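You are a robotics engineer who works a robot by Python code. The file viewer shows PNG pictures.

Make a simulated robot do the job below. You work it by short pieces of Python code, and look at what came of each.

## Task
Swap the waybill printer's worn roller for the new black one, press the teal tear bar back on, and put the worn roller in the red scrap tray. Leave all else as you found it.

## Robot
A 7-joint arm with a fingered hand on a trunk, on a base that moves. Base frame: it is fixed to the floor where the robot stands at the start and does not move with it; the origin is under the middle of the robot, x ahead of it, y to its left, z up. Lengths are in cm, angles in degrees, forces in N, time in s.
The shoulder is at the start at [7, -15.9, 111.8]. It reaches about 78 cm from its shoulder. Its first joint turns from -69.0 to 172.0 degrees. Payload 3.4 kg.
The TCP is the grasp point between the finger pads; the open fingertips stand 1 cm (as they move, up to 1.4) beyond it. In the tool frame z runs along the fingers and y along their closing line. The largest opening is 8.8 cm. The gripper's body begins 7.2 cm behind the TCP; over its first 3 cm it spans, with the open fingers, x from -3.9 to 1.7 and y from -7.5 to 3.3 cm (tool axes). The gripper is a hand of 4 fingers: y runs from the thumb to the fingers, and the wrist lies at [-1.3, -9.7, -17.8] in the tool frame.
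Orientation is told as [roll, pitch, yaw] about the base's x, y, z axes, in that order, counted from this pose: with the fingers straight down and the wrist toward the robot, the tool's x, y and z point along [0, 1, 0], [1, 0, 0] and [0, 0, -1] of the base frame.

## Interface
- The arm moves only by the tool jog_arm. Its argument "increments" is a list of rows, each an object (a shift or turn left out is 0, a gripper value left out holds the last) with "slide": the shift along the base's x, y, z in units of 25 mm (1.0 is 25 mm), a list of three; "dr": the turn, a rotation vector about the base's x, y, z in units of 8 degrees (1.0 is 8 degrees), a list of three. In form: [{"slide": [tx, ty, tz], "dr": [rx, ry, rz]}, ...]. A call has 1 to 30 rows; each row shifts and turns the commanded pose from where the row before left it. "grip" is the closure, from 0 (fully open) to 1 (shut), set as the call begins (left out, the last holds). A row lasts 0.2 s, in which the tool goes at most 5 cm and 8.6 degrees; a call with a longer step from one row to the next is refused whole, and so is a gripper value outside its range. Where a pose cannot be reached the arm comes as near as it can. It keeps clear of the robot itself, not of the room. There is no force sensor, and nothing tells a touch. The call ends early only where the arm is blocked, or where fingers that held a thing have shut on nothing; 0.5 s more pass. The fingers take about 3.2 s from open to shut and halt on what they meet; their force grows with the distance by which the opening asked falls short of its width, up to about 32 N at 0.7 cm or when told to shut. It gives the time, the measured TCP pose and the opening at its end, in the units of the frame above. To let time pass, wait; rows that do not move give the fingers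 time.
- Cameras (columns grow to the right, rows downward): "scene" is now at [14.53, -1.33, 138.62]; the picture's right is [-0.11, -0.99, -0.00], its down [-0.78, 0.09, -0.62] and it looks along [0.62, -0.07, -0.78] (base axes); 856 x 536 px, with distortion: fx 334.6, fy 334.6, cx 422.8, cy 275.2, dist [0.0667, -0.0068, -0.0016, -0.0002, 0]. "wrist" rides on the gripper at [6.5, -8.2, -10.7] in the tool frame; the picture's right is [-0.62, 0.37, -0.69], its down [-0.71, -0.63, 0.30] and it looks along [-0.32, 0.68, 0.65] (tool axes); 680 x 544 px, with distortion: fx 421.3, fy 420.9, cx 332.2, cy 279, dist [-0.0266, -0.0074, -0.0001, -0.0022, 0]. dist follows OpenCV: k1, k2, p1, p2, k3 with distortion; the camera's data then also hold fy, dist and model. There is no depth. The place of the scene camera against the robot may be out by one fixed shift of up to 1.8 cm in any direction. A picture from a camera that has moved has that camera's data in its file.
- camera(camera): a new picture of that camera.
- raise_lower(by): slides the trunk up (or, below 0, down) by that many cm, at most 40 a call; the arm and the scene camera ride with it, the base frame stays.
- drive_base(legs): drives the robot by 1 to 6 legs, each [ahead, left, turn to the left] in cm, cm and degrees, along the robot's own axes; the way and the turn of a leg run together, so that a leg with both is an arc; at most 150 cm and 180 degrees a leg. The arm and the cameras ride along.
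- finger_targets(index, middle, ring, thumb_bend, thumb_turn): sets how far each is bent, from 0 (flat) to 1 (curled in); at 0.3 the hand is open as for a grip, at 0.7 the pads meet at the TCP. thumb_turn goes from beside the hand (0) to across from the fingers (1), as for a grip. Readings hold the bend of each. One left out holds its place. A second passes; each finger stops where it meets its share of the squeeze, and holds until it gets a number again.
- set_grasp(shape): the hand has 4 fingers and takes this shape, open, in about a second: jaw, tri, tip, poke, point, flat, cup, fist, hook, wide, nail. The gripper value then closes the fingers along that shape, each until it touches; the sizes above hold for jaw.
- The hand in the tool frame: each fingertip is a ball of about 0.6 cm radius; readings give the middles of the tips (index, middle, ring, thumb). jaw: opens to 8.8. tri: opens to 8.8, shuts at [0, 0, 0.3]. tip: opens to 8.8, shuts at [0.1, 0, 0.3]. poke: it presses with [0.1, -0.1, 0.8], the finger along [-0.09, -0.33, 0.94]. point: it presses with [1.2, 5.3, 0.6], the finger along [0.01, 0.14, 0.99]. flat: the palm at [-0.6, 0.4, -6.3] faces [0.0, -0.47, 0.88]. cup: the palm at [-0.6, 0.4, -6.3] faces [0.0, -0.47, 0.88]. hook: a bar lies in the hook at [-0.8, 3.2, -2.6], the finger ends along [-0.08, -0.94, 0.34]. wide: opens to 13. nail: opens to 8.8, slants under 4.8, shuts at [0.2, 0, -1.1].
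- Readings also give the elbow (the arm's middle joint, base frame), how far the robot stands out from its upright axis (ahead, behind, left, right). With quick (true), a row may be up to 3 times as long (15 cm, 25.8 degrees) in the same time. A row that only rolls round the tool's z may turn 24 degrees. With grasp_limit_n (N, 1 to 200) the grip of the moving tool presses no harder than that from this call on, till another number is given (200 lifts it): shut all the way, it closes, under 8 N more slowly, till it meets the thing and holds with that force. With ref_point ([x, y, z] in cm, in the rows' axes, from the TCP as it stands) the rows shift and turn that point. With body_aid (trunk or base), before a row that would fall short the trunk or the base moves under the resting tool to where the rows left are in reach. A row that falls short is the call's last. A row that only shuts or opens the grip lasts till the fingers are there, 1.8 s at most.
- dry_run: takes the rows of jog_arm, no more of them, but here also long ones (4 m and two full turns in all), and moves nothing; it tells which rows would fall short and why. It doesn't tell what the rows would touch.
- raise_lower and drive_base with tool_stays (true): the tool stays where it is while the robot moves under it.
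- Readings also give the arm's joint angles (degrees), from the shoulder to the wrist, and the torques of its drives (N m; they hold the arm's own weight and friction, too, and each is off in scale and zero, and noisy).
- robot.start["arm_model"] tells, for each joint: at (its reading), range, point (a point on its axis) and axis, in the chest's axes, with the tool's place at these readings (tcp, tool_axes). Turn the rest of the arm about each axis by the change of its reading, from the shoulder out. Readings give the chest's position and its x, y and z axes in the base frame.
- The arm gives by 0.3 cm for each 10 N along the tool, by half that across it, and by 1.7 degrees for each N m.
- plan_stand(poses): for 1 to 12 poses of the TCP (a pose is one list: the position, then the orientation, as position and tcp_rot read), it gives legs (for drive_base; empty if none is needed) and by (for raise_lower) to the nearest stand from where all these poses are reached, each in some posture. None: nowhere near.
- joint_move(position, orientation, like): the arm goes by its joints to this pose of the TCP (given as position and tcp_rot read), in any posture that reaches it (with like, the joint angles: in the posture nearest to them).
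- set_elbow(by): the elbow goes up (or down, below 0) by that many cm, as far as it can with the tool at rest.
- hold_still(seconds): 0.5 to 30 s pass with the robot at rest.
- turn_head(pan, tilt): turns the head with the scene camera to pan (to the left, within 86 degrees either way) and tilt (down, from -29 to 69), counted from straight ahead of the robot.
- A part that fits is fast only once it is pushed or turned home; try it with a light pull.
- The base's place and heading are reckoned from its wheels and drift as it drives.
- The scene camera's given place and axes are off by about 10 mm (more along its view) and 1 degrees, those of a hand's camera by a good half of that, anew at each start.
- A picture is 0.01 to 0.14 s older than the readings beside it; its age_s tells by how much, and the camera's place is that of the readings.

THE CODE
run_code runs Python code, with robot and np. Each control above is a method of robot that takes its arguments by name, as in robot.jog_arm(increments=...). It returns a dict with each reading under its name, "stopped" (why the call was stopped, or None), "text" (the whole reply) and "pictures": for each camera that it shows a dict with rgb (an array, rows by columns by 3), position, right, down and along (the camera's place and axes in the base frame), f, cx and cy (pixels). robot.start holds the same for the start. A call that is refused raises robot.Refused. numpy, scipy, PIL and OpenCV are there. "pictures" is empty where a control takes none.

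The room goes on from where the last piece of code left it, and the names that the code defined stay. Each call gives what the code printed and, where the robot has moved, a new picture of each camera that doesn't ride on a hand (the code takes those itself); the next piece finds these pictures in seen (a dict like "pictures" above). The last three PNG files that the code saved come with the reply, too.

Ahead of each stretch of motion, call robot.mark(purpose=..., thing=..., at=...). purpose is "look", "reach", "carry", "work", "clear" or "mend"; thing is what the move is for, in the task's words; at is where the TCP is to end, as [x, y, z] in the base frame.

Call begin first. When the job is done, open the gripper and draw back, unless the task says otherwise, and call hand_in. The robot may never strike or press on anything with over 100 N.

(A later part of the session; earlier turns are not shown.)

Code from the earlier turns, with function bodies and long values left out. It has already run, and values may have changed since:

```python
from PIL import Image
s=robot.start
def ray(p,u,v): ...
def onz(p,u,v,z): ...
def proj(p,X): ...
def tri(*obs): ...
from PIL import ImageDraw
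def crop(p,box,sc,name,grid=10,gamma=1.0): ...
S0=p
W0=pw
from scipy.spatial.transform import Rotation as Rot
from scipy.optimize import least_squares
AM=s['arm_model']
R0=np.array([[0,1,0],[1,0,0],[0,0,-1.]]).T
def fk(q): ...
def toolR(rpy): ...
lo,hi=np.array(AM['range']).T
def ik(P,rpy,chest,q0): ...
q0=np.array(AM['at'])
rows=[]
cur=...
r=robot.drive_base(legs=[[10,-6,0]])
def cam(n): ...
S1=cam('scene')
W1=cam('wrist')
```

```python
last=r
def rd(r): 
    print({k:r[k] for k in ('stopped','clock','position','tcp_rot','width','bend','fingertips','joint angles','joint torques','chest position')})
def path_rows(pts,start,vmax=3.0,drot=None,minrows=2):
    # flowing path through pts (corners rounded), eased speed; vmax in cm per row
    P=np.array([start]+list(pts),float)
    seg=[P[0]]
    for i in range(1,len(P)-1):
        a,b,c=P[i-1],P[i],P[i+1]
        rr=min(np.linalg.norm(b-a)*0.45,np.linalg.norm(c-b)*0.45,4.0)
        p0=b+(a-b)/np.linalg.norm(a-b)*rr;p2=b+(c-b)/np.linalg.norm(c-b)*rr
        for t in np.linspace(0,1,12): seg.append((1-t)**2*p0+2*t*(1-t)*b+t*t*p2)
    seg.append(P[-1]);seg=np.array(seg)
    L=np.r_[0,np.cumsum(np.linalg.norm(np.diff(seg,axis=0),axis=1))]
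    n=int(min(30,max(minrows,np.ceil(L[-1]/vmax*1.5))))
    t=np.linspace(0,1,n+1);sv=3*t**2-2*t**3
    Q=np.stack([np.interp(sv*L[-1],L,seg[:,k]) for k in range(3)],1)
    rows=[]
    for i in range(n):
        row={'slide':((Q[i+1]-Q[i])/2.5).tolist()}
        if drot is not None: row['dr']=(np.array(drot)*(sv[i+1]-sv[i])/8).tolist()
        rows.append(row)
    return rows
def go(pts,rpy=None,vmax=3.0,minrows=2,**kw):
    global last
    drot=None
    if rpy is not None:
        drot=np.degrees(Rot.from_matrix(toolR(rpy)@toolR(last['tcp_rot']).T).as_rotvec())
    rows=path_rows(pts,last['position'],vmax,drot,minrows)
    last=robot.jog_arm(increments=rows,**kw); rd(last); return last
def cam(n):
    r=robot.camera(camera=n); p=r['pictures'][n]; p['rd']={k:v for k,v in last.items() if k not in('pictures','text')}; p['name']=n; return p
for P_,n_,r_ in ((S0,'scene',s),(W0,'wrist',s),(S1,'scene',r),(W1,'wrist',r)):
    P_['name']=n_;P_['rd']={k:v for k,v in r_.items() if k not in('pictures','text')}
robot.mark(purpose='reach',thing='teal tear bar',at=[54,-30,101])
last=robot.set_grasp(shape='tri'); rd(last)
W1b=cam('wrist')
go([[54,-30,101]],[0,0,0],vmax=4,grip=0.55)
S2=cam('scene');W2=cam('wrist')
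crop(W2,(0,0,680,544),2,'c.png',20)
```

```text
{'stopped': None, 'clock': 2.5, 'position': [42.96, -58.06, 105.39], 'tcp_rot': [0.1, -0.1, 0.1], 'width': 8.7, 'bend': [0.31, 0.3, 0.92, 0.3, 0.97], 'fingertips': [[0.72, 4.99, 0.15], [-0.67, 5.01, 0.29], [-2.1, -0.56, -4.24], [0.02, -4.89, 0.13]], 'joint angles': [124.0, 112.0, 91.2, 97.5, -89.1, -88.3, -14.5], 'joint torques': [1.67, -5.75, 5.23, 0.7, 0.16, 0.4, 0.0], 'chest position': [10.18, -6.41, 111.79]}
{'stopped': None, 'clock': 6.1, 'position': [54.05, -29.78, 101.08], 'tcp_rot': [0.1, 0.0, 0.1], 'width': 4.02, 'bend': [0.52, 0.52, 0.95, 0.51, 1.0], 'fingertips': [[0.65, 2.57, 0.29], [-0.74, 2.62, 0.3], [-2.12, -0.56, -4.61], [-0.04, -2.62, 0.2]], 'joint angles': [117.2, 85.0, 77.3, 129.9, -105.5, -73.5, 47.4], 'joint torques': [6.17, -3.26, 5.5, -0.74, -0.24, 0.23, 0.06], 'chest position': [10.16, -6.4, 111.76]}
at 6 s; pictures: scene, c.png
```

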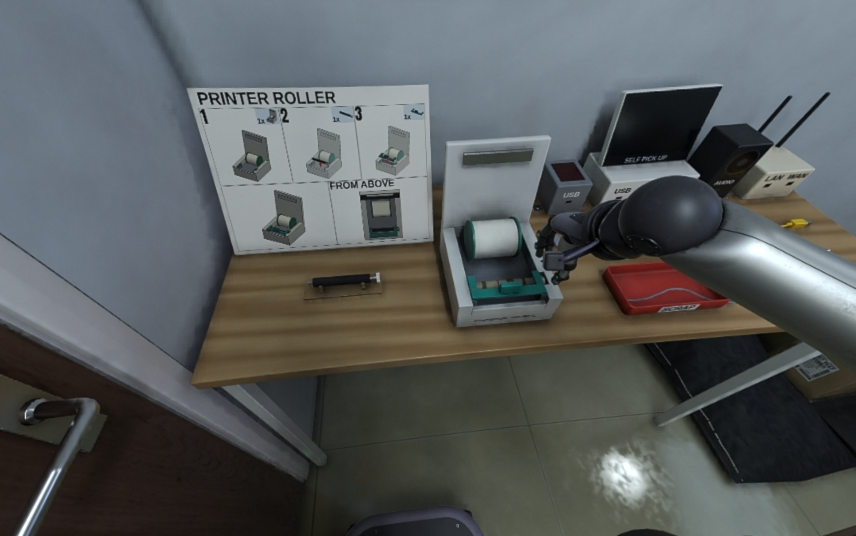

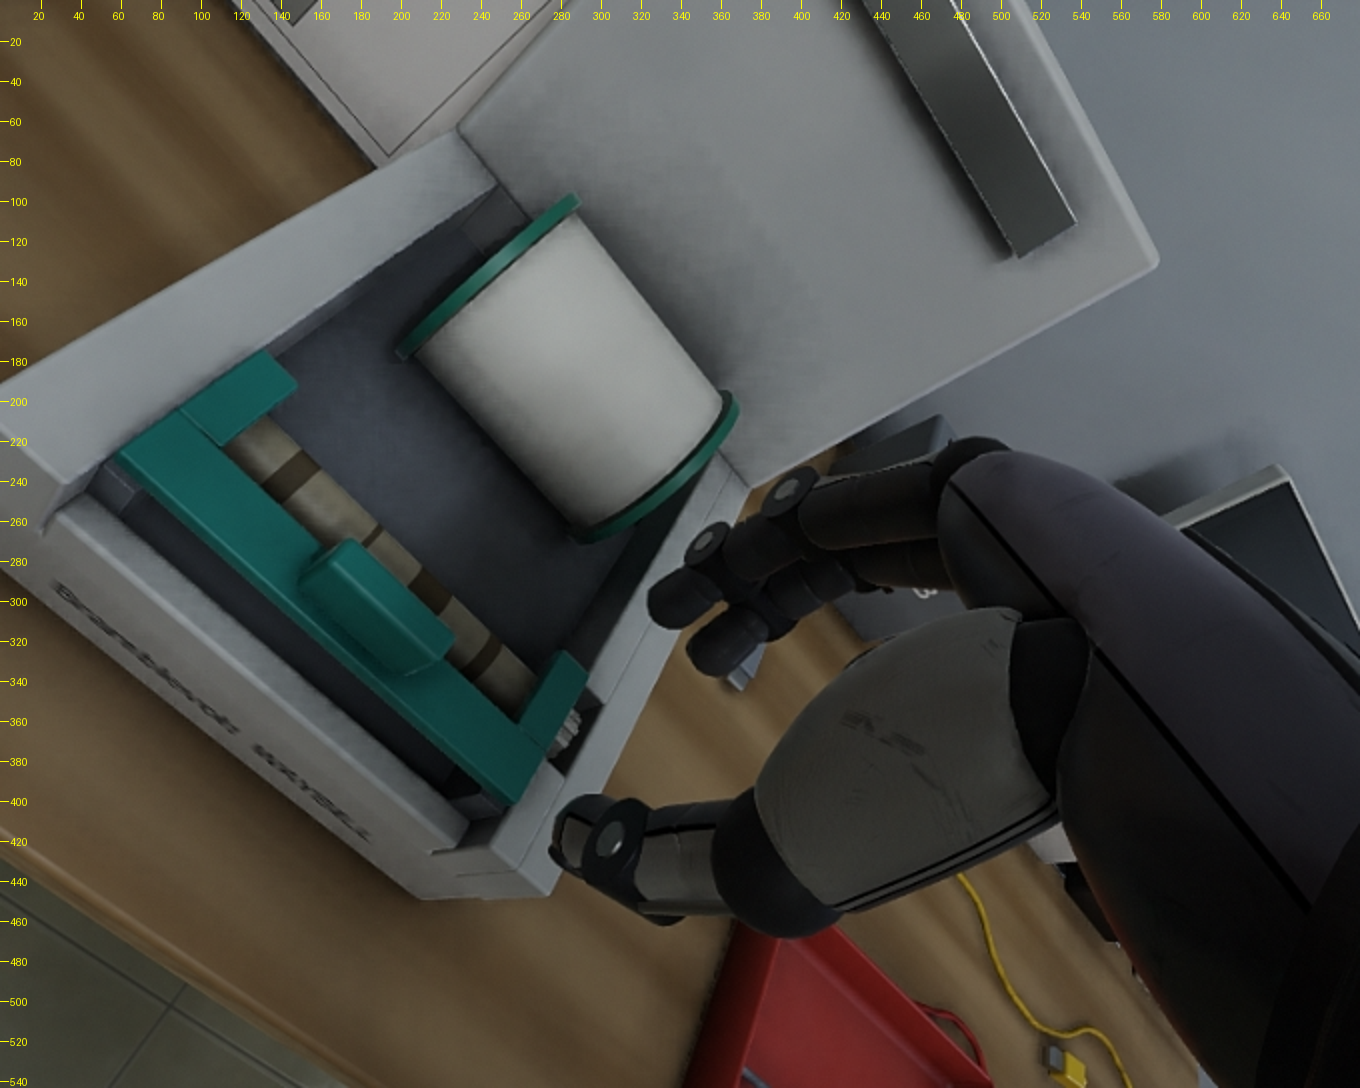

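```python
def tips(p):
    r=p['rd'];return np.array(r['position'])+np.array(r['fingertips'])@toolR(r['tcp_rot']).T
for P_ in (W0,W1b,W2): print(proj(P_,tips(P_)).round(1).tolist())
for P_ in (S1,S2): print(proj(P_,tips(P_)).round(1).tolist())
crop(W2,(0,160,340,460),4,'a.png',10,0.7)
crop(W2,(260,250,420,470),6,'b.png',10,0.5)
crop(S2,(430,200,590,335),9,'c.png',10,0.7)
```

```text
[[351.8, 267.3], [370.4, 288.1], [393.6, 307.2], [243.5, 497.3]]
[[347.0, 262.2], [364.0, 285.9], [446.8, 396.4], [238.5, 496.1]]
[[326.0, 299.1], [347.8, 322.3], [460.6, 391.1], [278.9, 423.1]]
[[811.7, 264.0], [821.5, 262.5], [835.2, 259.7], [899.8, 334.9]]
[[544.7, 255.1], [553.7, 254.1], [584.0, 246.0], [562.2, 281.6]]
at 6 s; pictures: a.png, b.png, c.png
```

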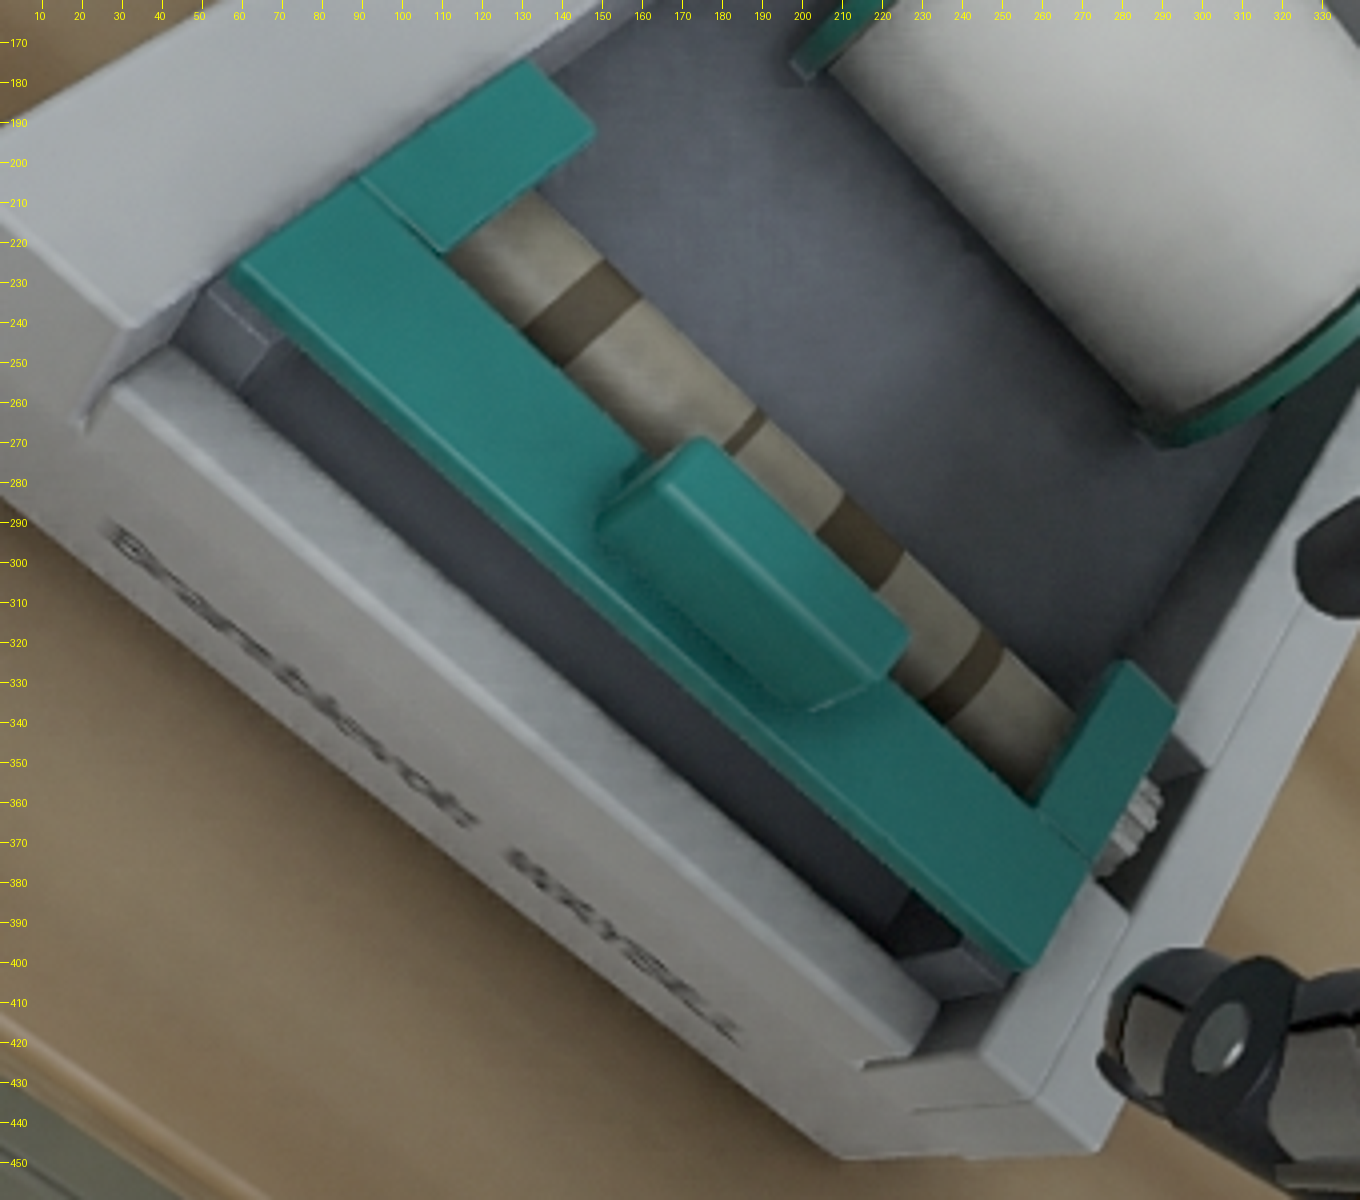

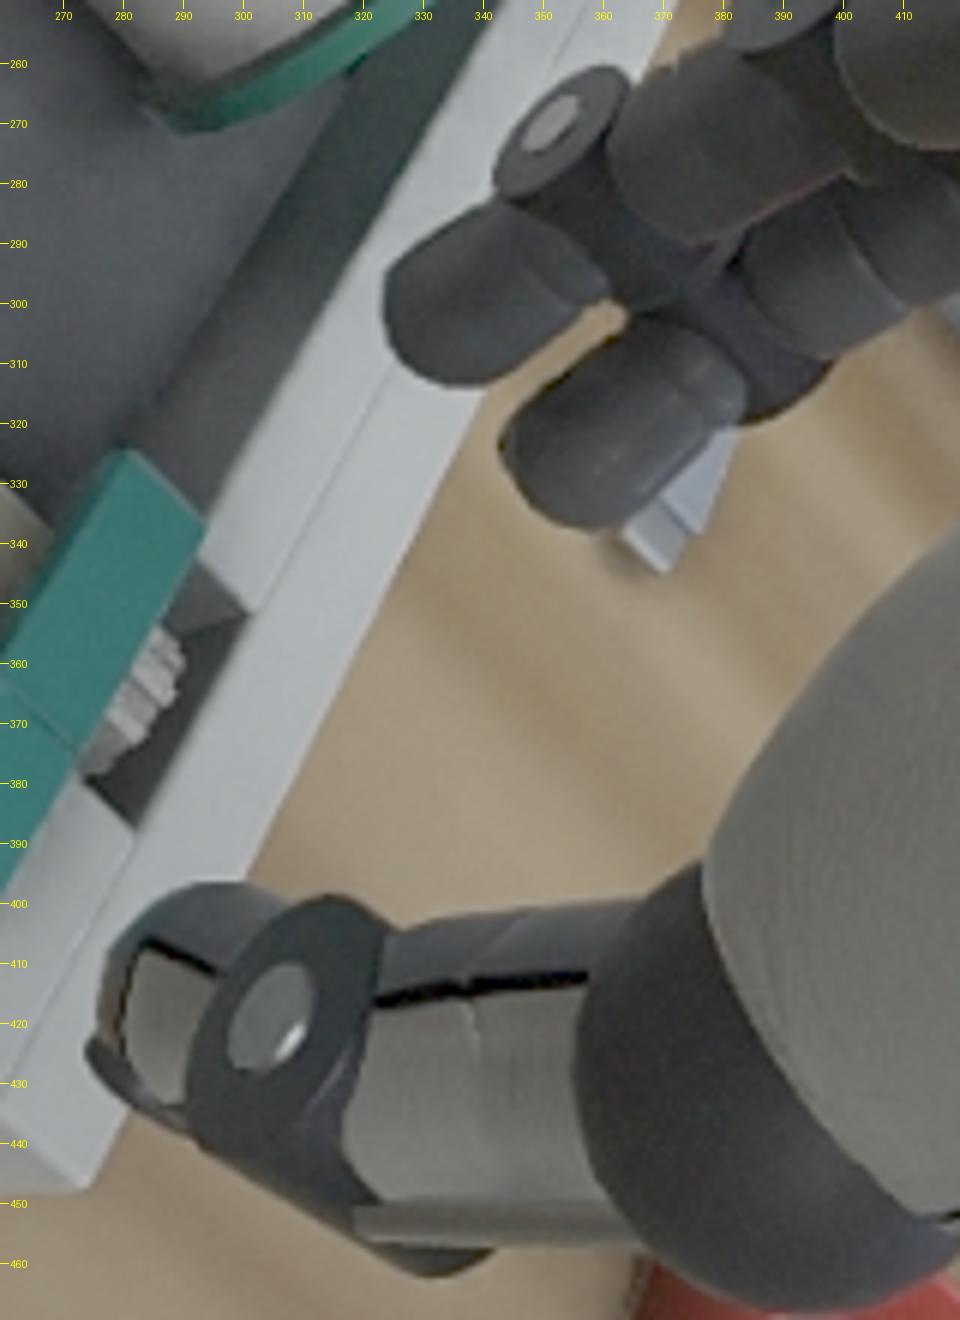

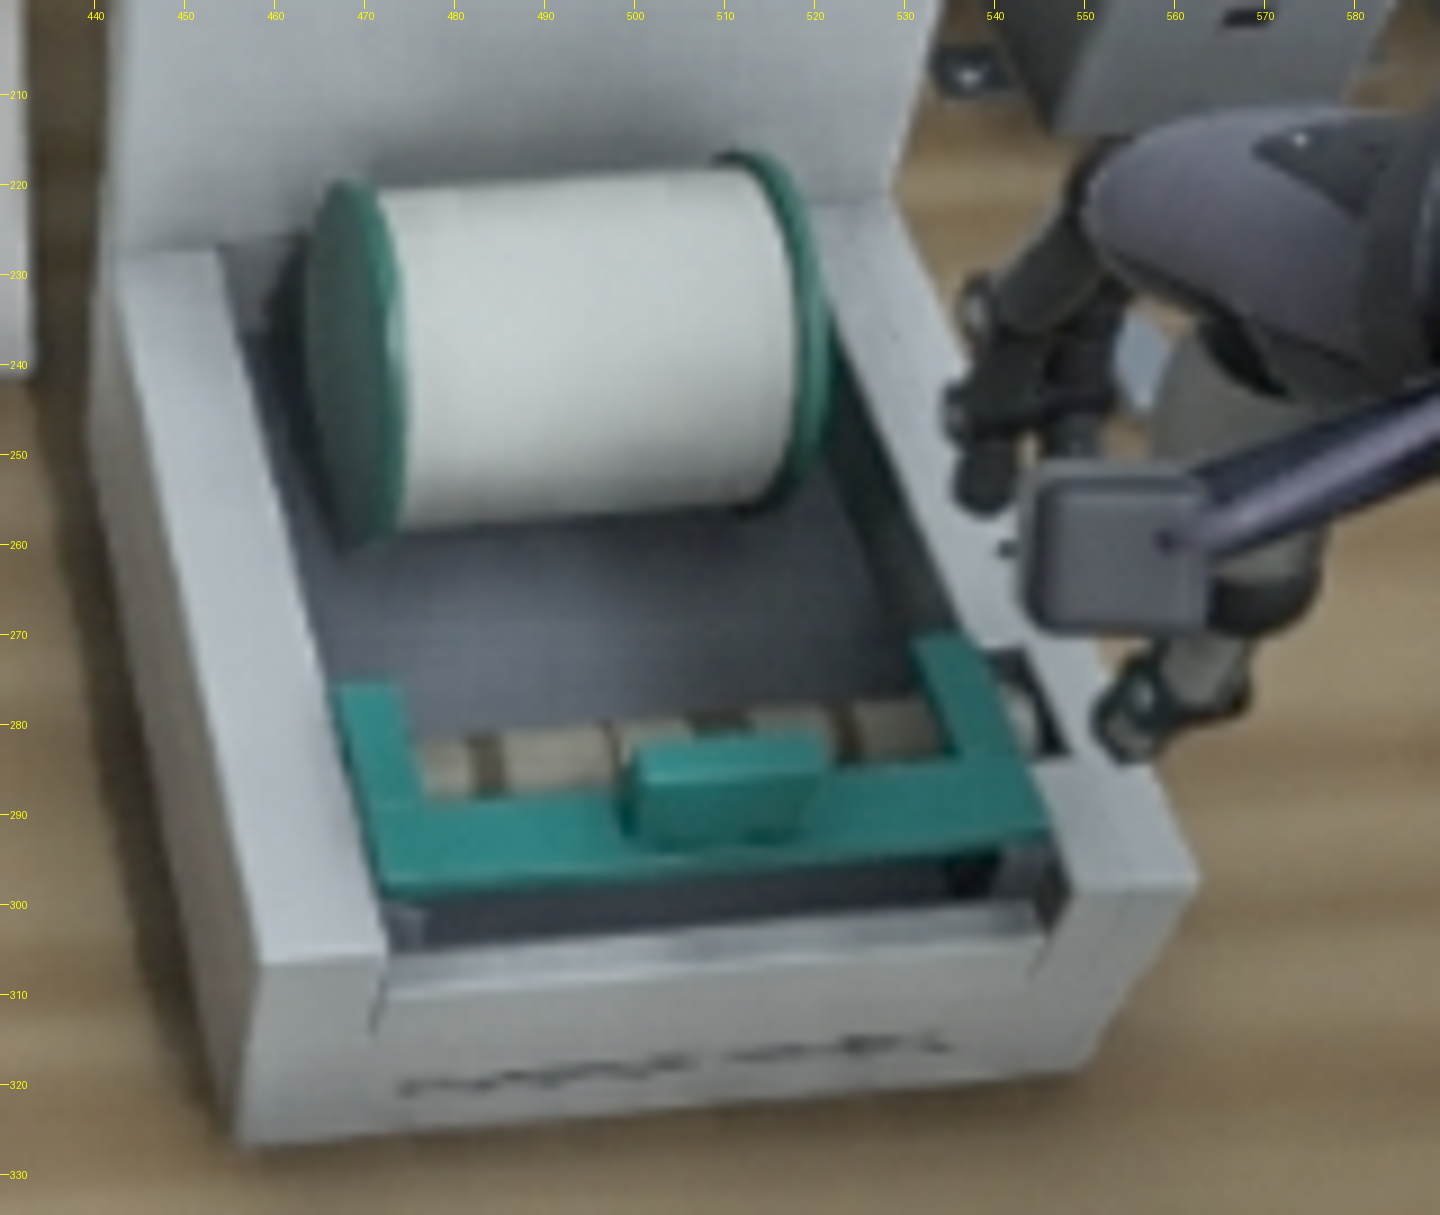

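```python
PIC=dict(S0=S0,W0=W0,S1=S1,W1=W1,S2=S2,W2=W2)
OBS={
'yel':dict(S0=(607,207.3),W0=(340.5,160.5),W1=(278,158),S1=(600.5,239.3)),
'FRb':dict(S0=(561.7,273.5),W0=(145.5,95.5),S2=(549.5,318.2),W2=(209.5,449)),
'FRt':dict(S0=(574.3,251),W0=(178.5,46.5),S2=(562.7,297),W2=(274,447.5)),
'FLt':dict(S0=(481,259),S2=(458.3,306.2)),
'FLb':dict(S0=(476,281),S2=(455.7,326.6)),
'FLi':dict(S0=(493.3,258.2),S2=(472.3,305.2),W2=(32,241.5)),
'FRi':dict(S0=(561.7,252),S2=(548.7,298.3),W2=(244.5,421.5),W0=(158.5,22)),
'BLt':dict(S0=(462,194),S2=(442.3,227.7),W2=(227.5,63.5)),
'BRt':dict(S0=(541.5,189),S2=(528.6,222),W2=(375,244)),
'usb':dict(S0=(576.5,173.7),W0=(358.5,90.5),W1=(301.5,76),S2=(568.3,201.3)),
'trBL':dict(S0=(613.5,229),W0=(301.5,160.5),W1=(213,157.5)),
'trFL':dict(S0=(636,262.5),W0=(263.5,203),W1=(149,209)),
'barFR':dict(S0=(559.3,246.5),W0=(166,12),S2=(546,291.5),W2=(257,400)),
'barFL':dict(S0=(493,251.5),S2=(472,297.5),W2=(58.5,225)),
'barBL':dict(S0=(487.5,233.5),S2=(466.7,275.5),W2=(131.5,174)),
'barBLi':dict(S0=(493.5,233.3),S2=(473.7,275.2),W2=(148.7,191.7)),
'barBR':dict(S0=(550.5,228.7),S2=(537.3,269.7),W2=(293.7,336.7)),
'barBRi':dict(S0=(545,229.2),S2=(530.8,270.2),W2=(281,323.7)),
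'barCL':dict(S0=(496.5,243.8),S2=(476.6,288),W2=(110,222)),
'pockB':dict(S0=(556.2,230.3),S2=(543.2,271.4),W2=(301.7,351.7),W0=(208.5,15.3)),
'pockF':dict(S0=(561.3,240),S2=(548.6,283.3),W2=(282,387.5)),
'tabFL':dict(S0=(519.3,240.3),S2=(500.7,285.7),W2=(164,279.5)),
'tabFR':dict(S0=(537,239),S2=(521.3,284.3),W2=(219,329)),
'tabBL':dict(S2=(499.7,282.2),W2=(174.5,267)),
'tabBR':dict(S2=(520,280.7),W2=(228,317)),
'lidR':dict(S0=(564,106.5),S2=(551,137),W2=(575,133)),
}
TIPS=[('W2',0,(337,300),1.5),('W2',1,(356.5,323.5),1.5),('S2',0,(539,253.5),0.7),('S2',3,(555,280),1.2),('W0',0,(360,269),2),('W0',1,(377,290.5),2),('W0',2,(399,309),2)]
SAMEZ=[['FRb','FLb'],['FRt','FLt','FLi','FRi','BLt','BRt','pockB','pockF'],['barFR','barFL','barBL','barBLi','barBR','barBRi','barCL'],['tabFL','tabFR','tabBL','tabBR'],['trBL','trFL']]
def corr(p,c,e=None,b=None):
    A=np.array([p['right'],p['down'],p['along']]).T
    U,_,V=np.linalg.svd(A);A=U@V
    o=np.array(p['position'])+A@c[:3];A=A@Rot.from_rotvec(np.radians(c[3:6])).as_matrix()
    if e is not None: o=o+e[:3];A=Rot.from_rotvec(np.radians(e[3:])).as_matrix()@A
    if b is not None:
        Rz=Rot.from_euler('z',b[2],degrees=True).as_matrix();o=Rz@o+[b[0],b[1],0];A=Rz@A
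    q=dict(p);q.update(position=o,right=A[:,0],down=A[:,1],along=A[:,2]);return q
def BA(verbose=True):
    global CW,CS,PT,CP
    names=list(OBS);pn=list(PIC)
    X0=np.array([tri(*[(PIC[k],*uv) for k,uv in OBS[n].items()])[0] for n in names])
    def unpack(x):
        cw,cs,b=x[:6],x[6:12],x[12:15];E=x[15:15+6*len(pn)].reshape(-1,6);X=x[15+6*len(pn):].reshape(-1,3)
        C={k:corr(PIC[k],cw if k[0]=='W' else cs,E[i],b if k in('S0','W0') else None) for i,k in enumerate(pn)}
        return cw,cs,b,E,dict(zip(names,X)),C
    def f(x):
        cw,cs,b,E,X,C=unpack(x)
        r=[cw[:3]/.4,cw[3:]/.45,cs[:3]/1.0,cs[3:]/.7,b/[.3,.3,.3],(E/[.05,.05,.05,.07,.07,.07]).ravel()]
        for k in pn:
            ns=[n for n in names if k in OBS[n]]
            if ns: r.append(((proj(C[k],[X[n] for n in ns])-np.array([OBS[n][k] for n in ns]))/(0.4 if k[0]=='S' else 0.9)).ravel())
        for k,i,uv,sg in TIPS:
            c=corr(PIC[k],cw) if k[0]=='W' else C[k]
            r.append((proj(c,tips(PIC[k])[i])[0]-uv)/sg)
        for g in SAMEZ:
            z=np.array([X[n][2] for n in g]);r.append((z-z.mean())/0.02)
        r.append((X['FRb'][:2]-X['FRt'][:2])/0.04)
        return np.concatenate(r)
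    x=np.r_[np.zeros(15+6*len(pn)),X0.ravel()]
    so=least_squares(f,x,loss='soft_l1',f_scale=2)
    cw,cs,b,E,PT,CP=unpack(so.x);CW,CS=cw,cs
    sd=np.sqrt(np.diag(np.linalg.inv(so.jac.T@so.jac)))
    print('cw',cw.round(2),sd[:6].round(2),'\ncs',cs.round(2),sd[6:12].round(2),'b',b.round(2),'cost',round(so.cost,1))
    if verbose:
        for n,d in zip(names,sd[15+6*len(pn):].reshape(-1,3)):
            print(n,PT[n].round(2),d.round(2),{k:round(float(np.linalg.norm(proj(CP[k],PT[n])[0]-uv)),1) for k,uv in OBS[n].items()})
BA()
```

```text
cw [-0.29 -0.06 -0.34  0.06 -0.28 -0.06] [0.1  0.09 0.31 0.25 0.3  0.18] 
cs [ 0.96  0.51 -0.71 -0.09 -0.27 -1.25] [0.32 0.28 0.39 0.27 0.31 0.21] b [ 0.2  -0.14 -0.02] cost 32.1
yel [ 73.48 -52.65  84.88] [0.36 0.24 0.31] {'S0': 0.1, 'W0': 0.2, 'W1': 0.2, 'S1': 0.1}
FRb [ 54.37 -34.95  84.97] [0.23 0.18 0.27] {'S0': 0.3, 'W0': 1.0, 'S2': 0.2, 'W2': 2.2}
FRt [ 54.34 -35.    91.81] [0.23 0.17 0.24] {'S0': 0.2, 'W0': 0.7, 'S2': 0.4, 'W2': 1.0}
FLt [ 53.92 -17.2   91.81] [0.23 0.16 0.25] {'S0': 0.1, 'S2': 0.1}
FLb [ 53.96 -17.27  84.97] [0.24 0.17 0.27] {'S0': 0.3, 'S2': 0.3}
FLi [ 54.   -19.56  91.81] [0.23 0.15 0.24] {'S0': 0.4, 'S2': 0.3, 'W2': 0.6}
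FRi [ 54.34 -32.7   91.8 ] [0.22 0.16 0.24] {'S0': 0.3, 'S2': 0.3, 'W2': 0.2, 'W0': 1.1}
BLt [ 73.03 -16.8   91.81] [0.3  0.17 0.25] {'S0': 0.3, 'S2': 0.5, 'W2': 0.6}
BRt [ 73.21 -34.59  91.81] [0.31 0.2  0.25] {'S0': 0.2, 'S2': 0.5, 'W2': 1.2}
usb [ 82.73 -47.41  88.29] [0.37 0.25 0.3 ] {'S0': 0.1, 'W0': 0.5, 'W1': 0.3, 'S2': 0.1}
trBL [ 63.43 -48.64  87.39] [0.29 0.2  0.26] {'S0': 1.0, 'W0': 0.5, 'W1': 1.6}
trFL [ 54.31 -48.91  87.39] [0.25 0.19 0.26] {'S0': 0.9, 'W0': 0.6, 'W1': 1.6}
barFR [ 55.45 -32.44  92.23] [0.23 0.16 0.25] {'S0': 0.3, 'W0': 1.0, 'S2': 0.1, 'W2': 0.9}
barFL [ 55.2  -19.67  92.23] [0.23 0.15 0.25] {'S0': 0.1, 'S2': 0.1, 'W2': 0.1}
barBL [ 59.98 -19.59  92.23] [0.24 0.15 0.25] {'S0': 0.3, 'S2': 0.1, 'W2': 0.2}
barBLi [ 59.96 -20.8   92.23] [0.24 0.15 0.25] {'S0': 0.2, 'S2': 0.2, 'W2': 0.6}
barBR [ 60.23 -32.37  92.23] [0.25 0.17 0.25] {'S0': 0.3, 'S2': 0.2, 'W2': 0.6}
barBRi [ 60.21 -31.2   92.23] [0.24 0.17 0.25] {'S0': 0.0, 'S2': 0.2, 'W2': 0.3}
barCL [ 57.11 -20.83  92.23] [0.23 0.15 0.25] {'S0': 0.2, 'S2': 0.1, 'W2': 0.4}
pockB [ 60.14 -33.56  91.81] [0.24 0.17 0.24] {'S0': 0.1, 'S2': 0.1, 'W2': 0.5, 'W0': 0.8}
pockF [ 57.38 -33.64  91.81] [0.23 0.17 0.25] {'S0': 0.1, 'S2': 0.2, 'W2': 0.5}
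tabFL [ 55.82 -24.39  94.14] [0.24 0.14 0.27] {'S0': 0.2, 'S2': 0.4, 'W2': 0.6}
tabFR [ 55.92 -27.84  94.14] [0.24 0.15 0.27] {'S0': 0.4, 'S2': 0.0, 'W2': 0.5}
tabBL [ 56.64 -24.34  94.14] [0.24 0.14 0.27] {'S2': 0.2, 'W2': 0.3}
tabBR [ 56.72 -27.84  94.14] [0.24 0.15 0.27] {'S2': 0.2, 'W2': 0.3}
lidR [ 76.36 -34.91 108.04] [0.35 0.2  0.24] {'S0': 0.2, 'S2': 0.3, 'W2': 0.9}
at 6 s; pictures: none, as the robot has not moved
```

```python
robot.mark(purpose='reach',thing='teal tear bar',at=[56.3,-26.05,93.4])
go([[56.3,-26.05,98],[56.3,-26.05,95.8]],[0,0,1.2],vmax=2)
S3=cam('scene');W3=cam('wrist')
def cc(p): return corr(p,CW if p['name']=='wrist' else CS)
def over(p,box,sc,name,pts=None,lines=None,gamma=0.7,grid=10):
    crop(p,box,sc,name,grid,gamma);im=Image.open(name);d=ImageDraw.Draw(im);c=cc(p)
    T=lambda X:[((u-box[0]+.5)*sc,(v-box[1]+.5)*sc) for u,v in proj(c,X)]
    if pts is not None:
        for x,y in T(pts): d.ellipse([x-2,y-2,x+2,y+2],outline='red')
    for L in (lines or []): d.line(T(L),fill='magenta')
    im.save(name)
over(W3,(80,120,440,480),3.6,'a.png',list(PT.values())+list(tips(W3)))
over(S3,(430,200,590,335),8,'b.png',list(tips(S3)))
print({n:proj(cc(W3),X)[0].round(1).tolist() for n,X in PT.items()})
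```

```text
{'stopped': None, 'clock': 7.6, 'position': [56.38, -26.07, 95.92], 'tcp_rot': [0.0, 0.2, 1.0], 'width': 4.02, 'bend': [0.52, 0.52, 0.95, 0.51, 1.0], 'fingertips': [[0.65, 2.57, 0.29], [-0.74, 2.62, 0.3], [-2.12, -0.56, -4.61], [-0.04, -2.62, 0.2]], 'joint angles': [111.2, 76.3, 71.5, 128.5, -115.1, -66.3, 57.3], 'joint torques': [6.67, -1.48, 5.34, -0.35, -0.35, 0.33, 0.06], 'chest position': [10.17, -6.39, 111.76]}
{'yel': [481.7, 426.9], 'FRb': [277.2, 524.5], 'FRt': [367.6, 538.0], 'FLt': [34.4, 254.0], 'FLb': [3.5, 309.3], 'FLi': [93.6, 304.8], 'FRi': [336.8, 510.8], 'BLt': [294.2, 73.7], 'BRt': [446.3, 277.8], 'usb': [499.0, 320.2], 'trBL': [466.6, 503.3], 'trFL': [442.8, 642.2], 'barFR': [349.2, 483.9], 'barFL': [126.2, 281.4], 'barBL': [205.3, 210.2], 'barBLi': [224.7, 231.9], 'barBR': [381.2, 397.1], 'barBRi': [368.0, 383.0], 'barCL': [184.1, 272.4], 'pockB': [387.6, 413.5], 'pockF': [371.7, 460.8], 'tabFL': [257.0, 349.1], 'tabFR': [317.5, 406.8], 'tabBL': [267.1, 332.3], 'tabBR': [325.8, 390.3], 'lidR': [700.7, 162.0]}
at 8 s; pictures: scene, a.png, b.png
```

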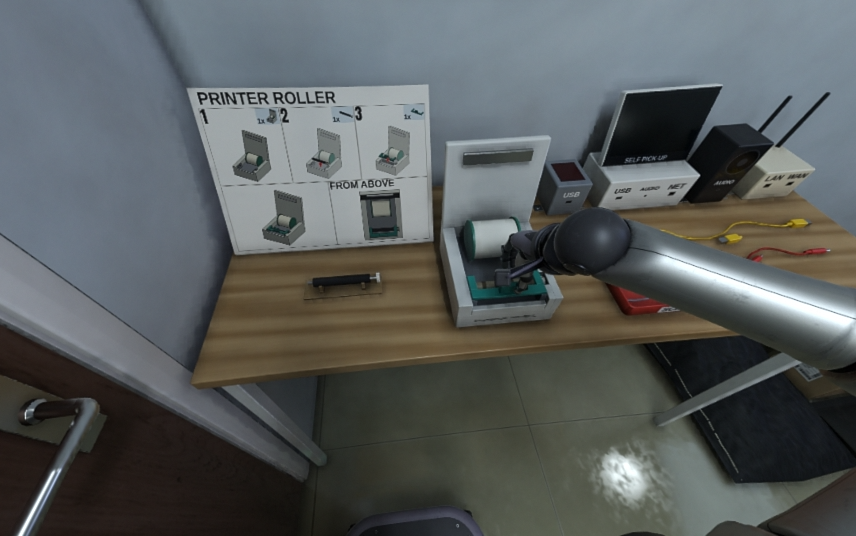

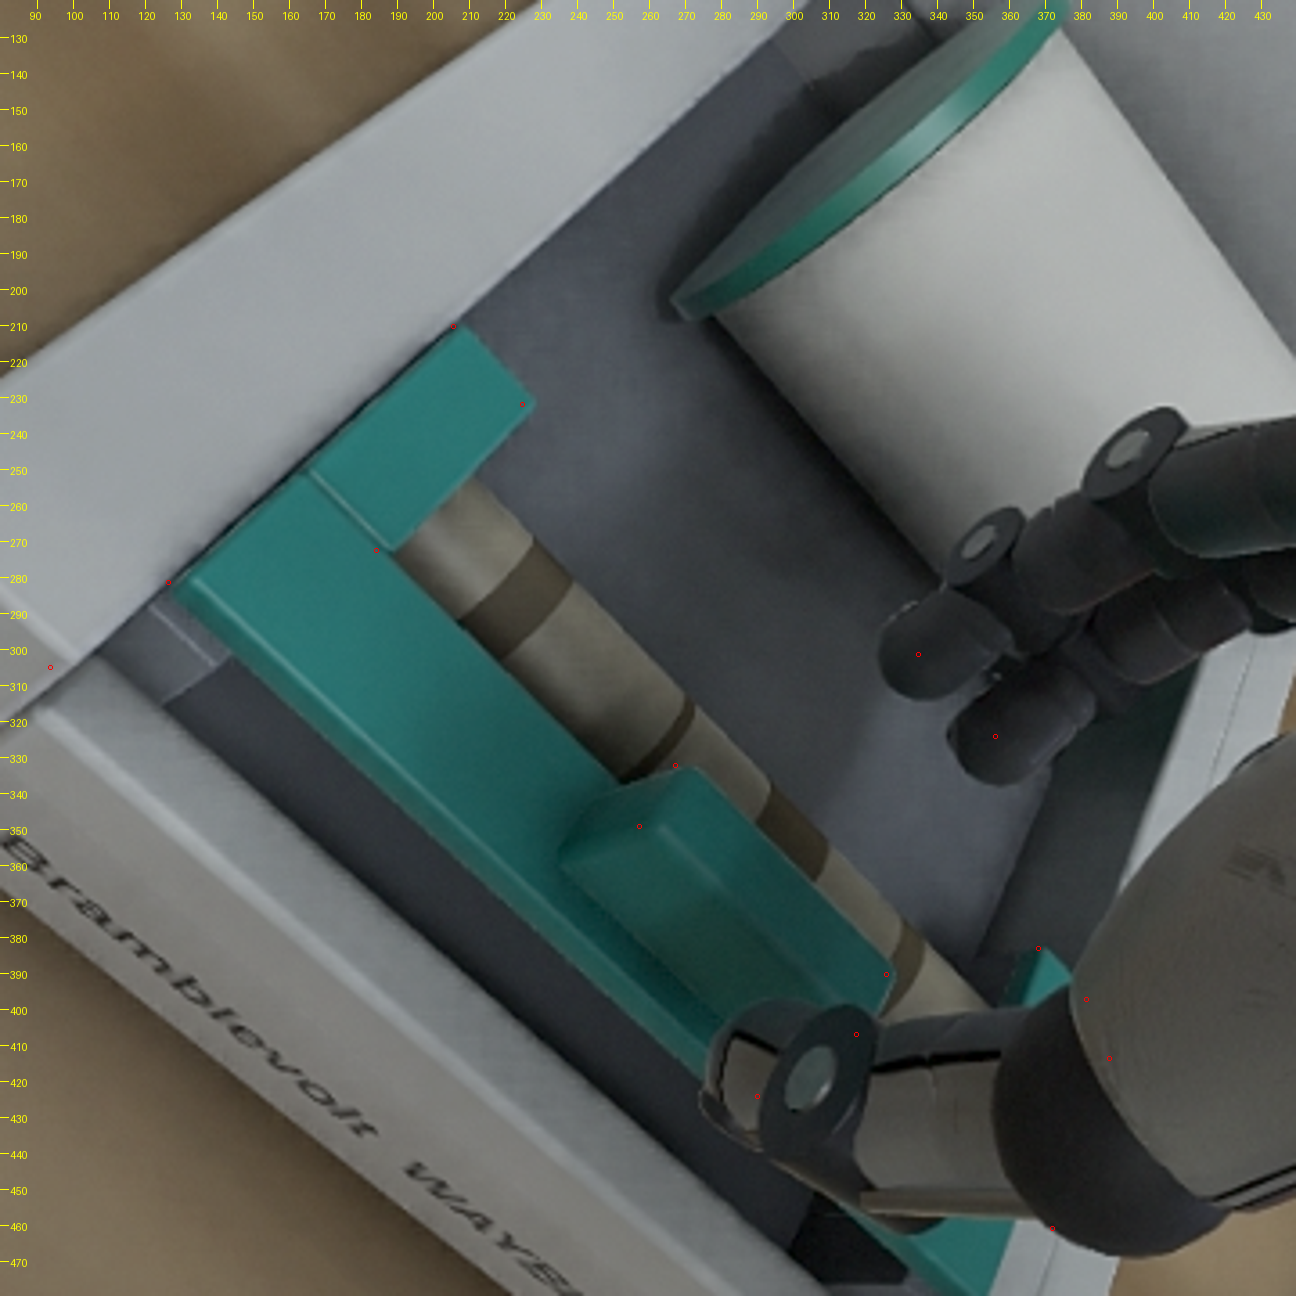

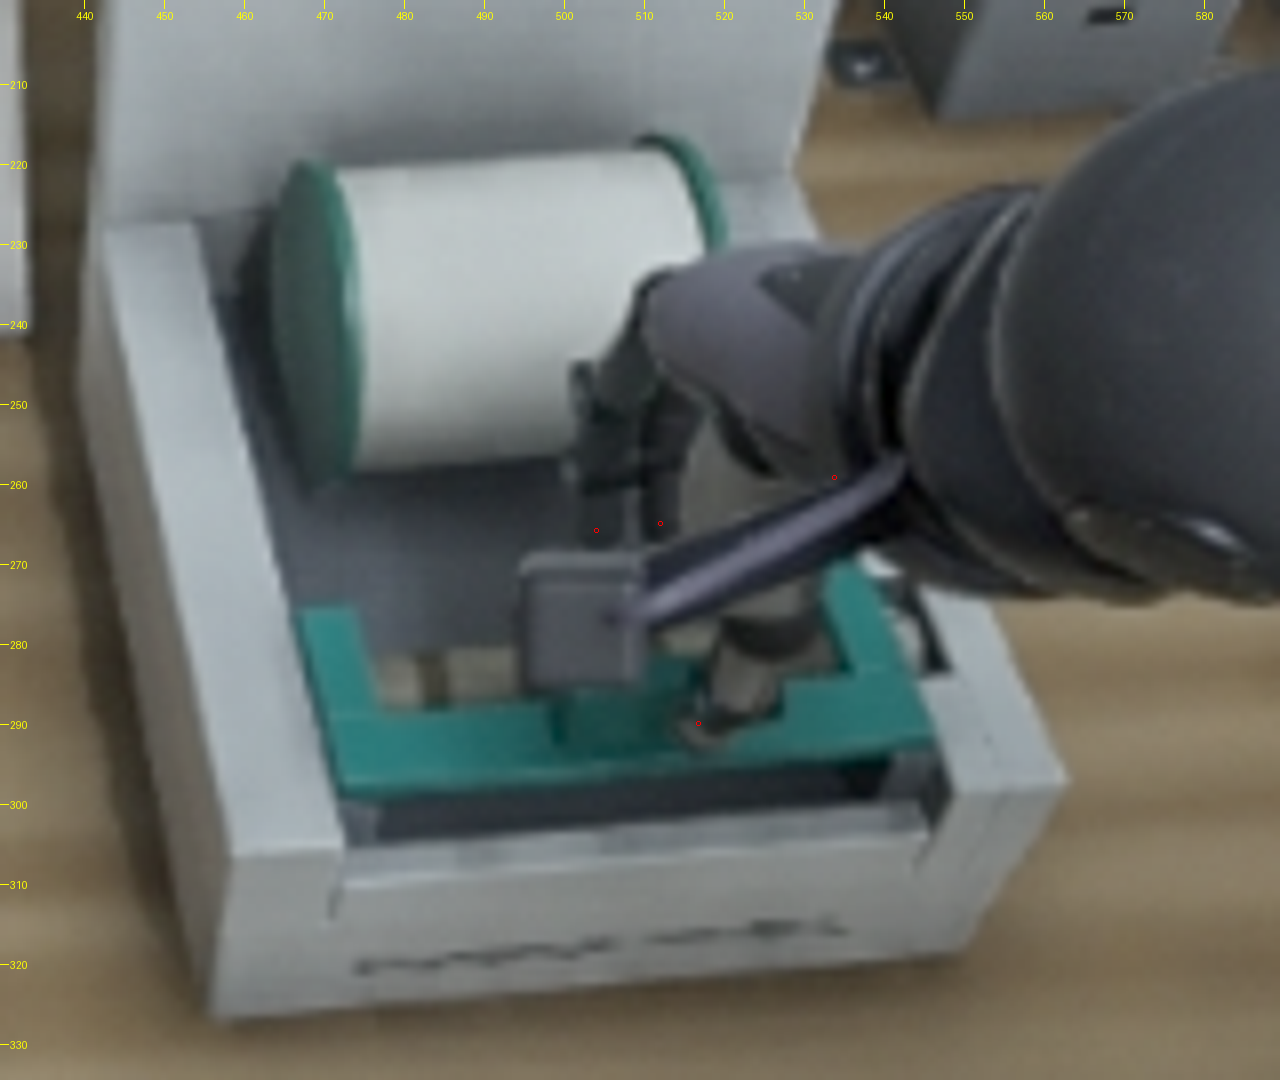

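```python
PIC['W3']=W3
for n,uv in dict(FLi=(97.5,304),barFL=(130,281),barBL=(207.7,209.3),barBLi=(228.7,231.5),barCL=(187.7,272.5),barBRi=(369.5,381.7),tabFL=(260,349),tabBL=(271,331.3),tabBR=(329,389)).items(): OBS[n]['W3']=uv
BA(False)
tab=np.mean([PT[k] for k in('tabFL','tabFR','tabBL','tabBR')],0);print(tab,{k:PT[k].round(2) for k in('barFL','barFR','barBL','barBR','FRb','FRt')})
G=np.array([tab[0],tab[1]+0.03,PT['barFL'][2]+1.25]);print(G)
go([G],[0,0,1.2],vmax=1.0)
W4=cam('wrist')
last=robot.jog_arm(increments=[{}],grip=1.0);rd(last)
W5=cam('wrist')
over(W4,(80,120,440,480),3,'a.png',list(PT.values())+list(tips(W4)))
over(W5,(80,120,440,480),3,'b.png',list(PT.values())+list(tips(W5)))
```

```text
cw [-0.35 -0.08 -0.37  0.01 -0.11  0.  ] [0.09 0.08 0.31 0.24 0.26 0.17] 
cs [ 0.94  0.57 -0.68  0.03 -0.21 -1.2 ] [0.31 0.28 0.37 0.26 0.28 0.2 ] b [ 0.19 -0.12 -0.02] cost 34.7
[ 56.27760102 -26.10781769  94.22369028] {'barFL': array([ 55.24, -19.7 ,  92.27]), 'barFR': array([ 55.48, -32.46,  92.26]), 'barBL': array([ 60.02, -19.61,  92.27]), 'barBR': array([ 60.26, -32.4 ,  92.27]), 'FRb': array([ 54.4 , -34.97,  85.02]), 'FRt': array([ 54.37, -35.02,  91.85])}
[ 56.27760102 -26.07781769  93.51748525]
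{'stopped': None, 'clock': 8.8, 'position': [56.2, -25.98, 93.54], 'tcp_rot': [0.1, -0.2, 1.1], 'width': 4.02, 'bend': [0.52, 0.52, 0.95, 0.51, 1.0], 'fingertips': [[0.65, 2.57, 0.29], [-0.74, 2.62, 0.3], [-2.12, -0.56, -4.61], [-0.04, -2.62, 0.2]], 'joint angles': [108.7, 76.6, 68.9, 129.3, -120.2, -63.4, 59.9], 'joint torques': [6.47, -1.19, 5.32, -0.11, -0.33, 0.32, 0.06], 'chest position': [10.17, -6.39, 111.76]}
{'stopped': None, 'clock': 11.2, 'position': [56.23, -26.15, 93.53], 'tcp_rot': [0.1, -0.3, 1.1], 'width': 0.67, 'bend': [0.7, 0.7, 0.97, 0.63, 1.0], 'fingertips': [[0.69, 0.44, 0.33], [-0.61, 0.62, 0.26], [-2.06, -0.61, -4.96], [0.0, -1.47, 0.35]], 'joint angles': [108.8, 76.6, 69.1, 129.3, -120.1, -63.4, 59.8], 'joint torques': [5.81, -1.62, 4.2, -0.02, 0.13, 0.07, 0.02], 'chest position': [10.14, -6.39, 111.77]}
at 11 s; pictures: scene, a.png, b.png
```

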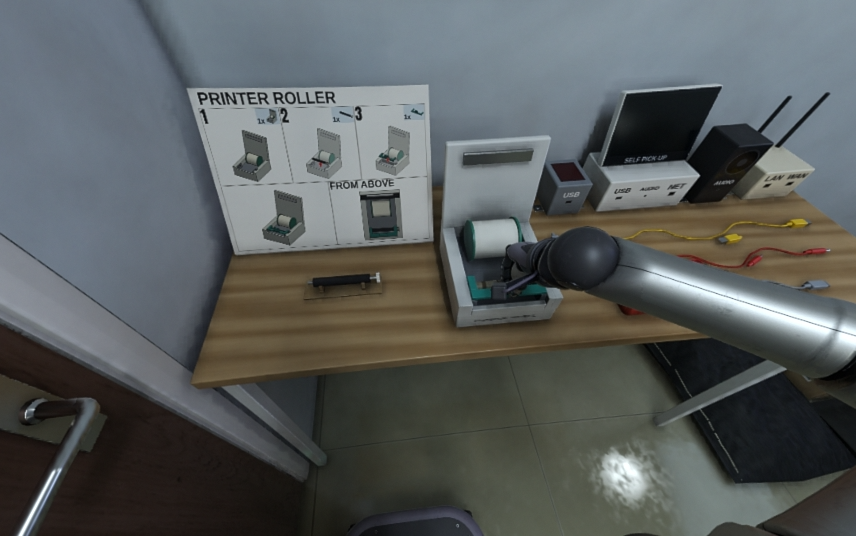

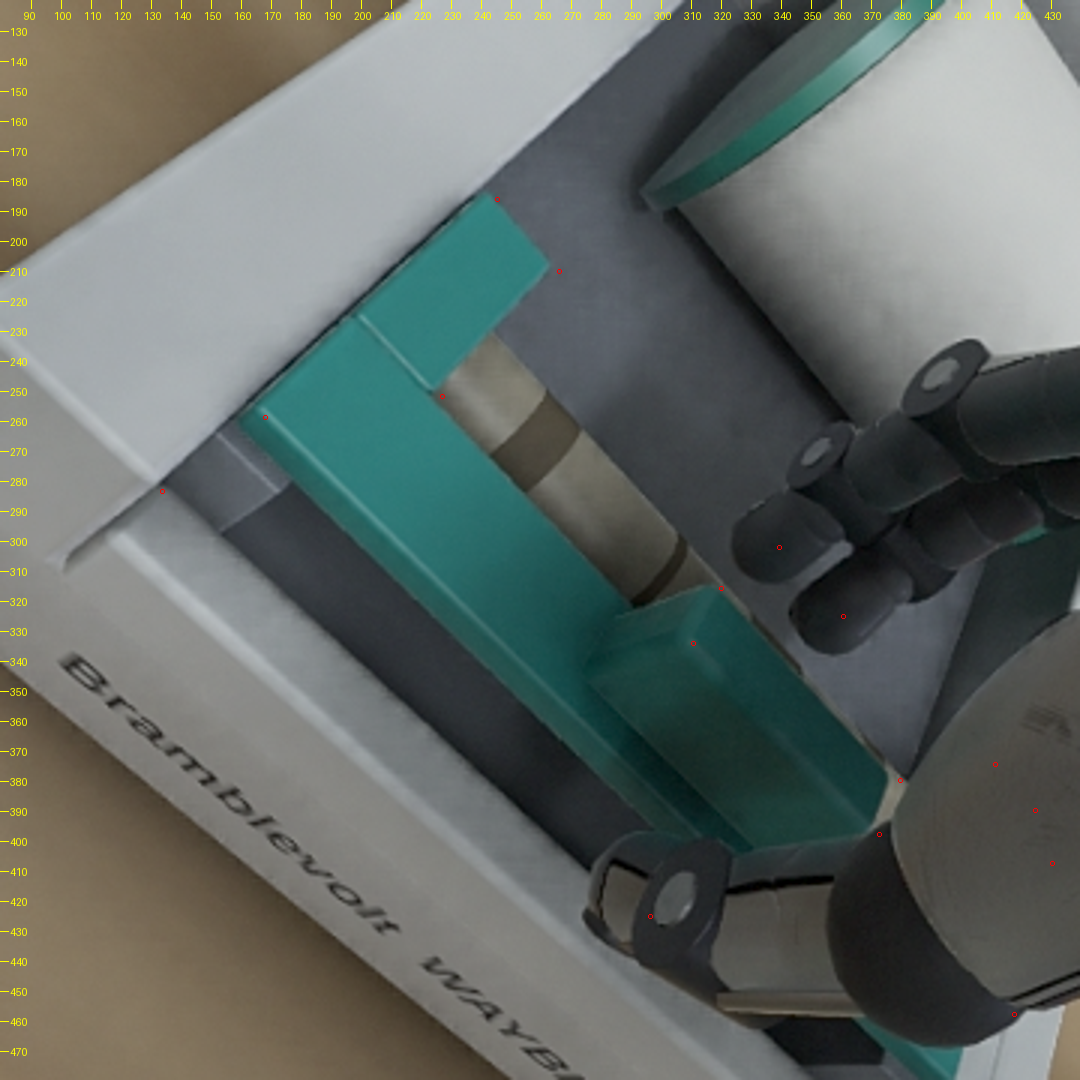

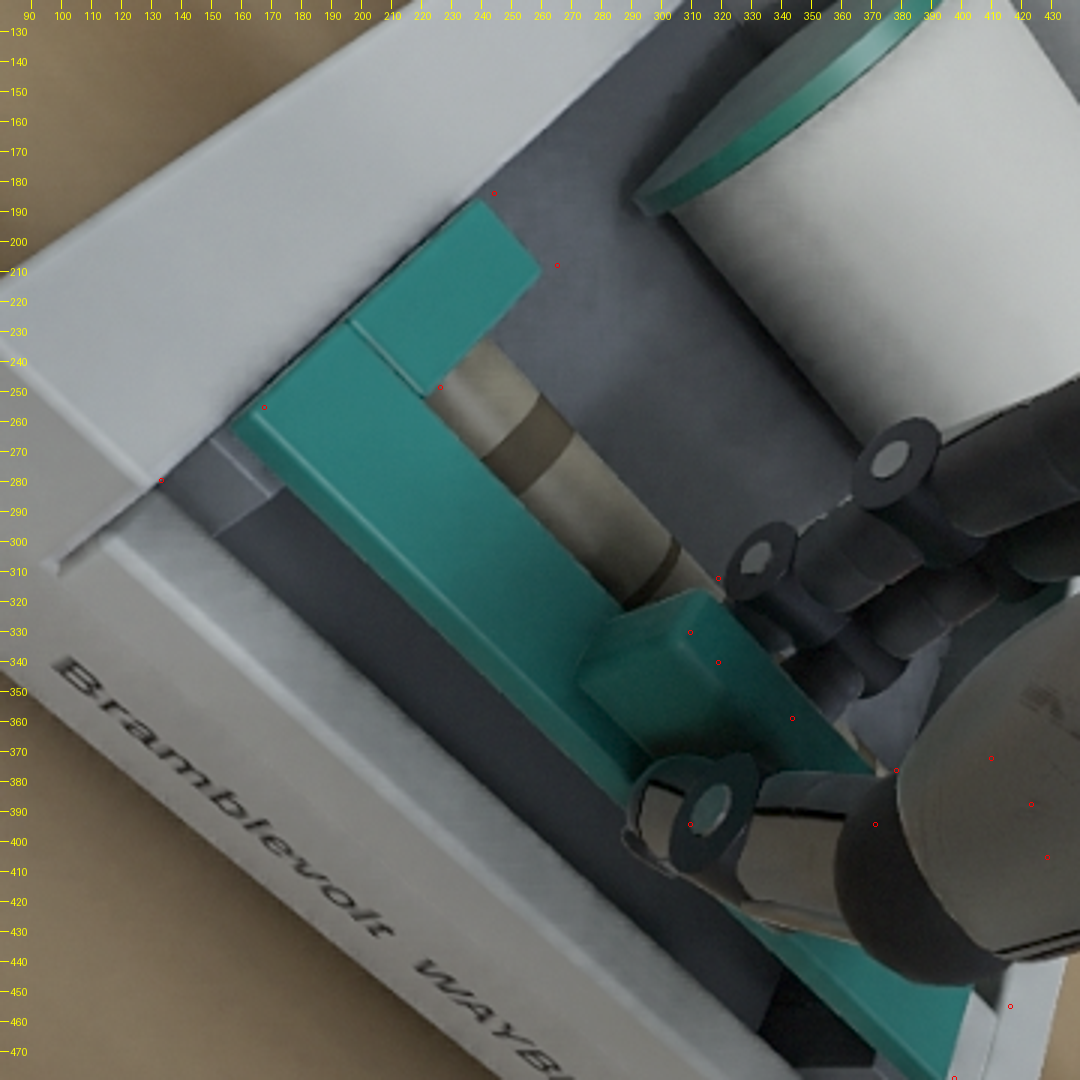

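```python
def rel(d,drot=None,vmax=1.0,minrows=2,**kw):
    global last
    pts=np.atleast_2d(np.array(d,float))
    last=robot.jog_arm(increments=path_rows(pts,[0,0,0],vmax,drot,minrows),**kw); rd(last); return last
robot.mark(purpose='work',thing='teal tear bar',at=[56.1,-26.1,97])
last=robot.jog_arm(increments=[{'slide':(np.array(d)/2.5).tolist()} for d in ([-.1,0,.15],[-.1,0,.25],[0,0,.3],[0,0,.4],[0,0,.4],[0,0,.5],[0,0,.6],[0,0,.6],[0,0,.3])]);rd(last)
W6=cam('wrist');S6=cam('scene')
over(W6,(40,140,440,500),3.2,'a.png',list(PT.values())+list(tips(W6)))
over(S6,(430,200,590,335),8,'b.png',list(PT.values()))
```

```text
{'stopped': None, 'clock': 13.6, 'position': [56.02, -26.03, 96.91], 'tcp_rot': [0.1, -0.2, 1.1], 'width': 0.02, 'bend': [0.7, 0.71, 1.0, 0.64, 1.0], 'fingertips': [[0.61, 0.34, 0.34], [-0.72, 0.37, 0.29], [-2.08, -0.38, -5.32], [-0.02, -1.32, 0.19]], 'joint angles': [113.2, 76.9, 71.5, 129.4, -113.9, -67.3, 57.0], 'joint torques': [7.12, -2.41, 5.58, -0.71, -0.3, 0.25, 0.04], 'chest position': [10.17, -6.39, 111.76]}
at 14 s; pictures: scene, a.png, b.png
```

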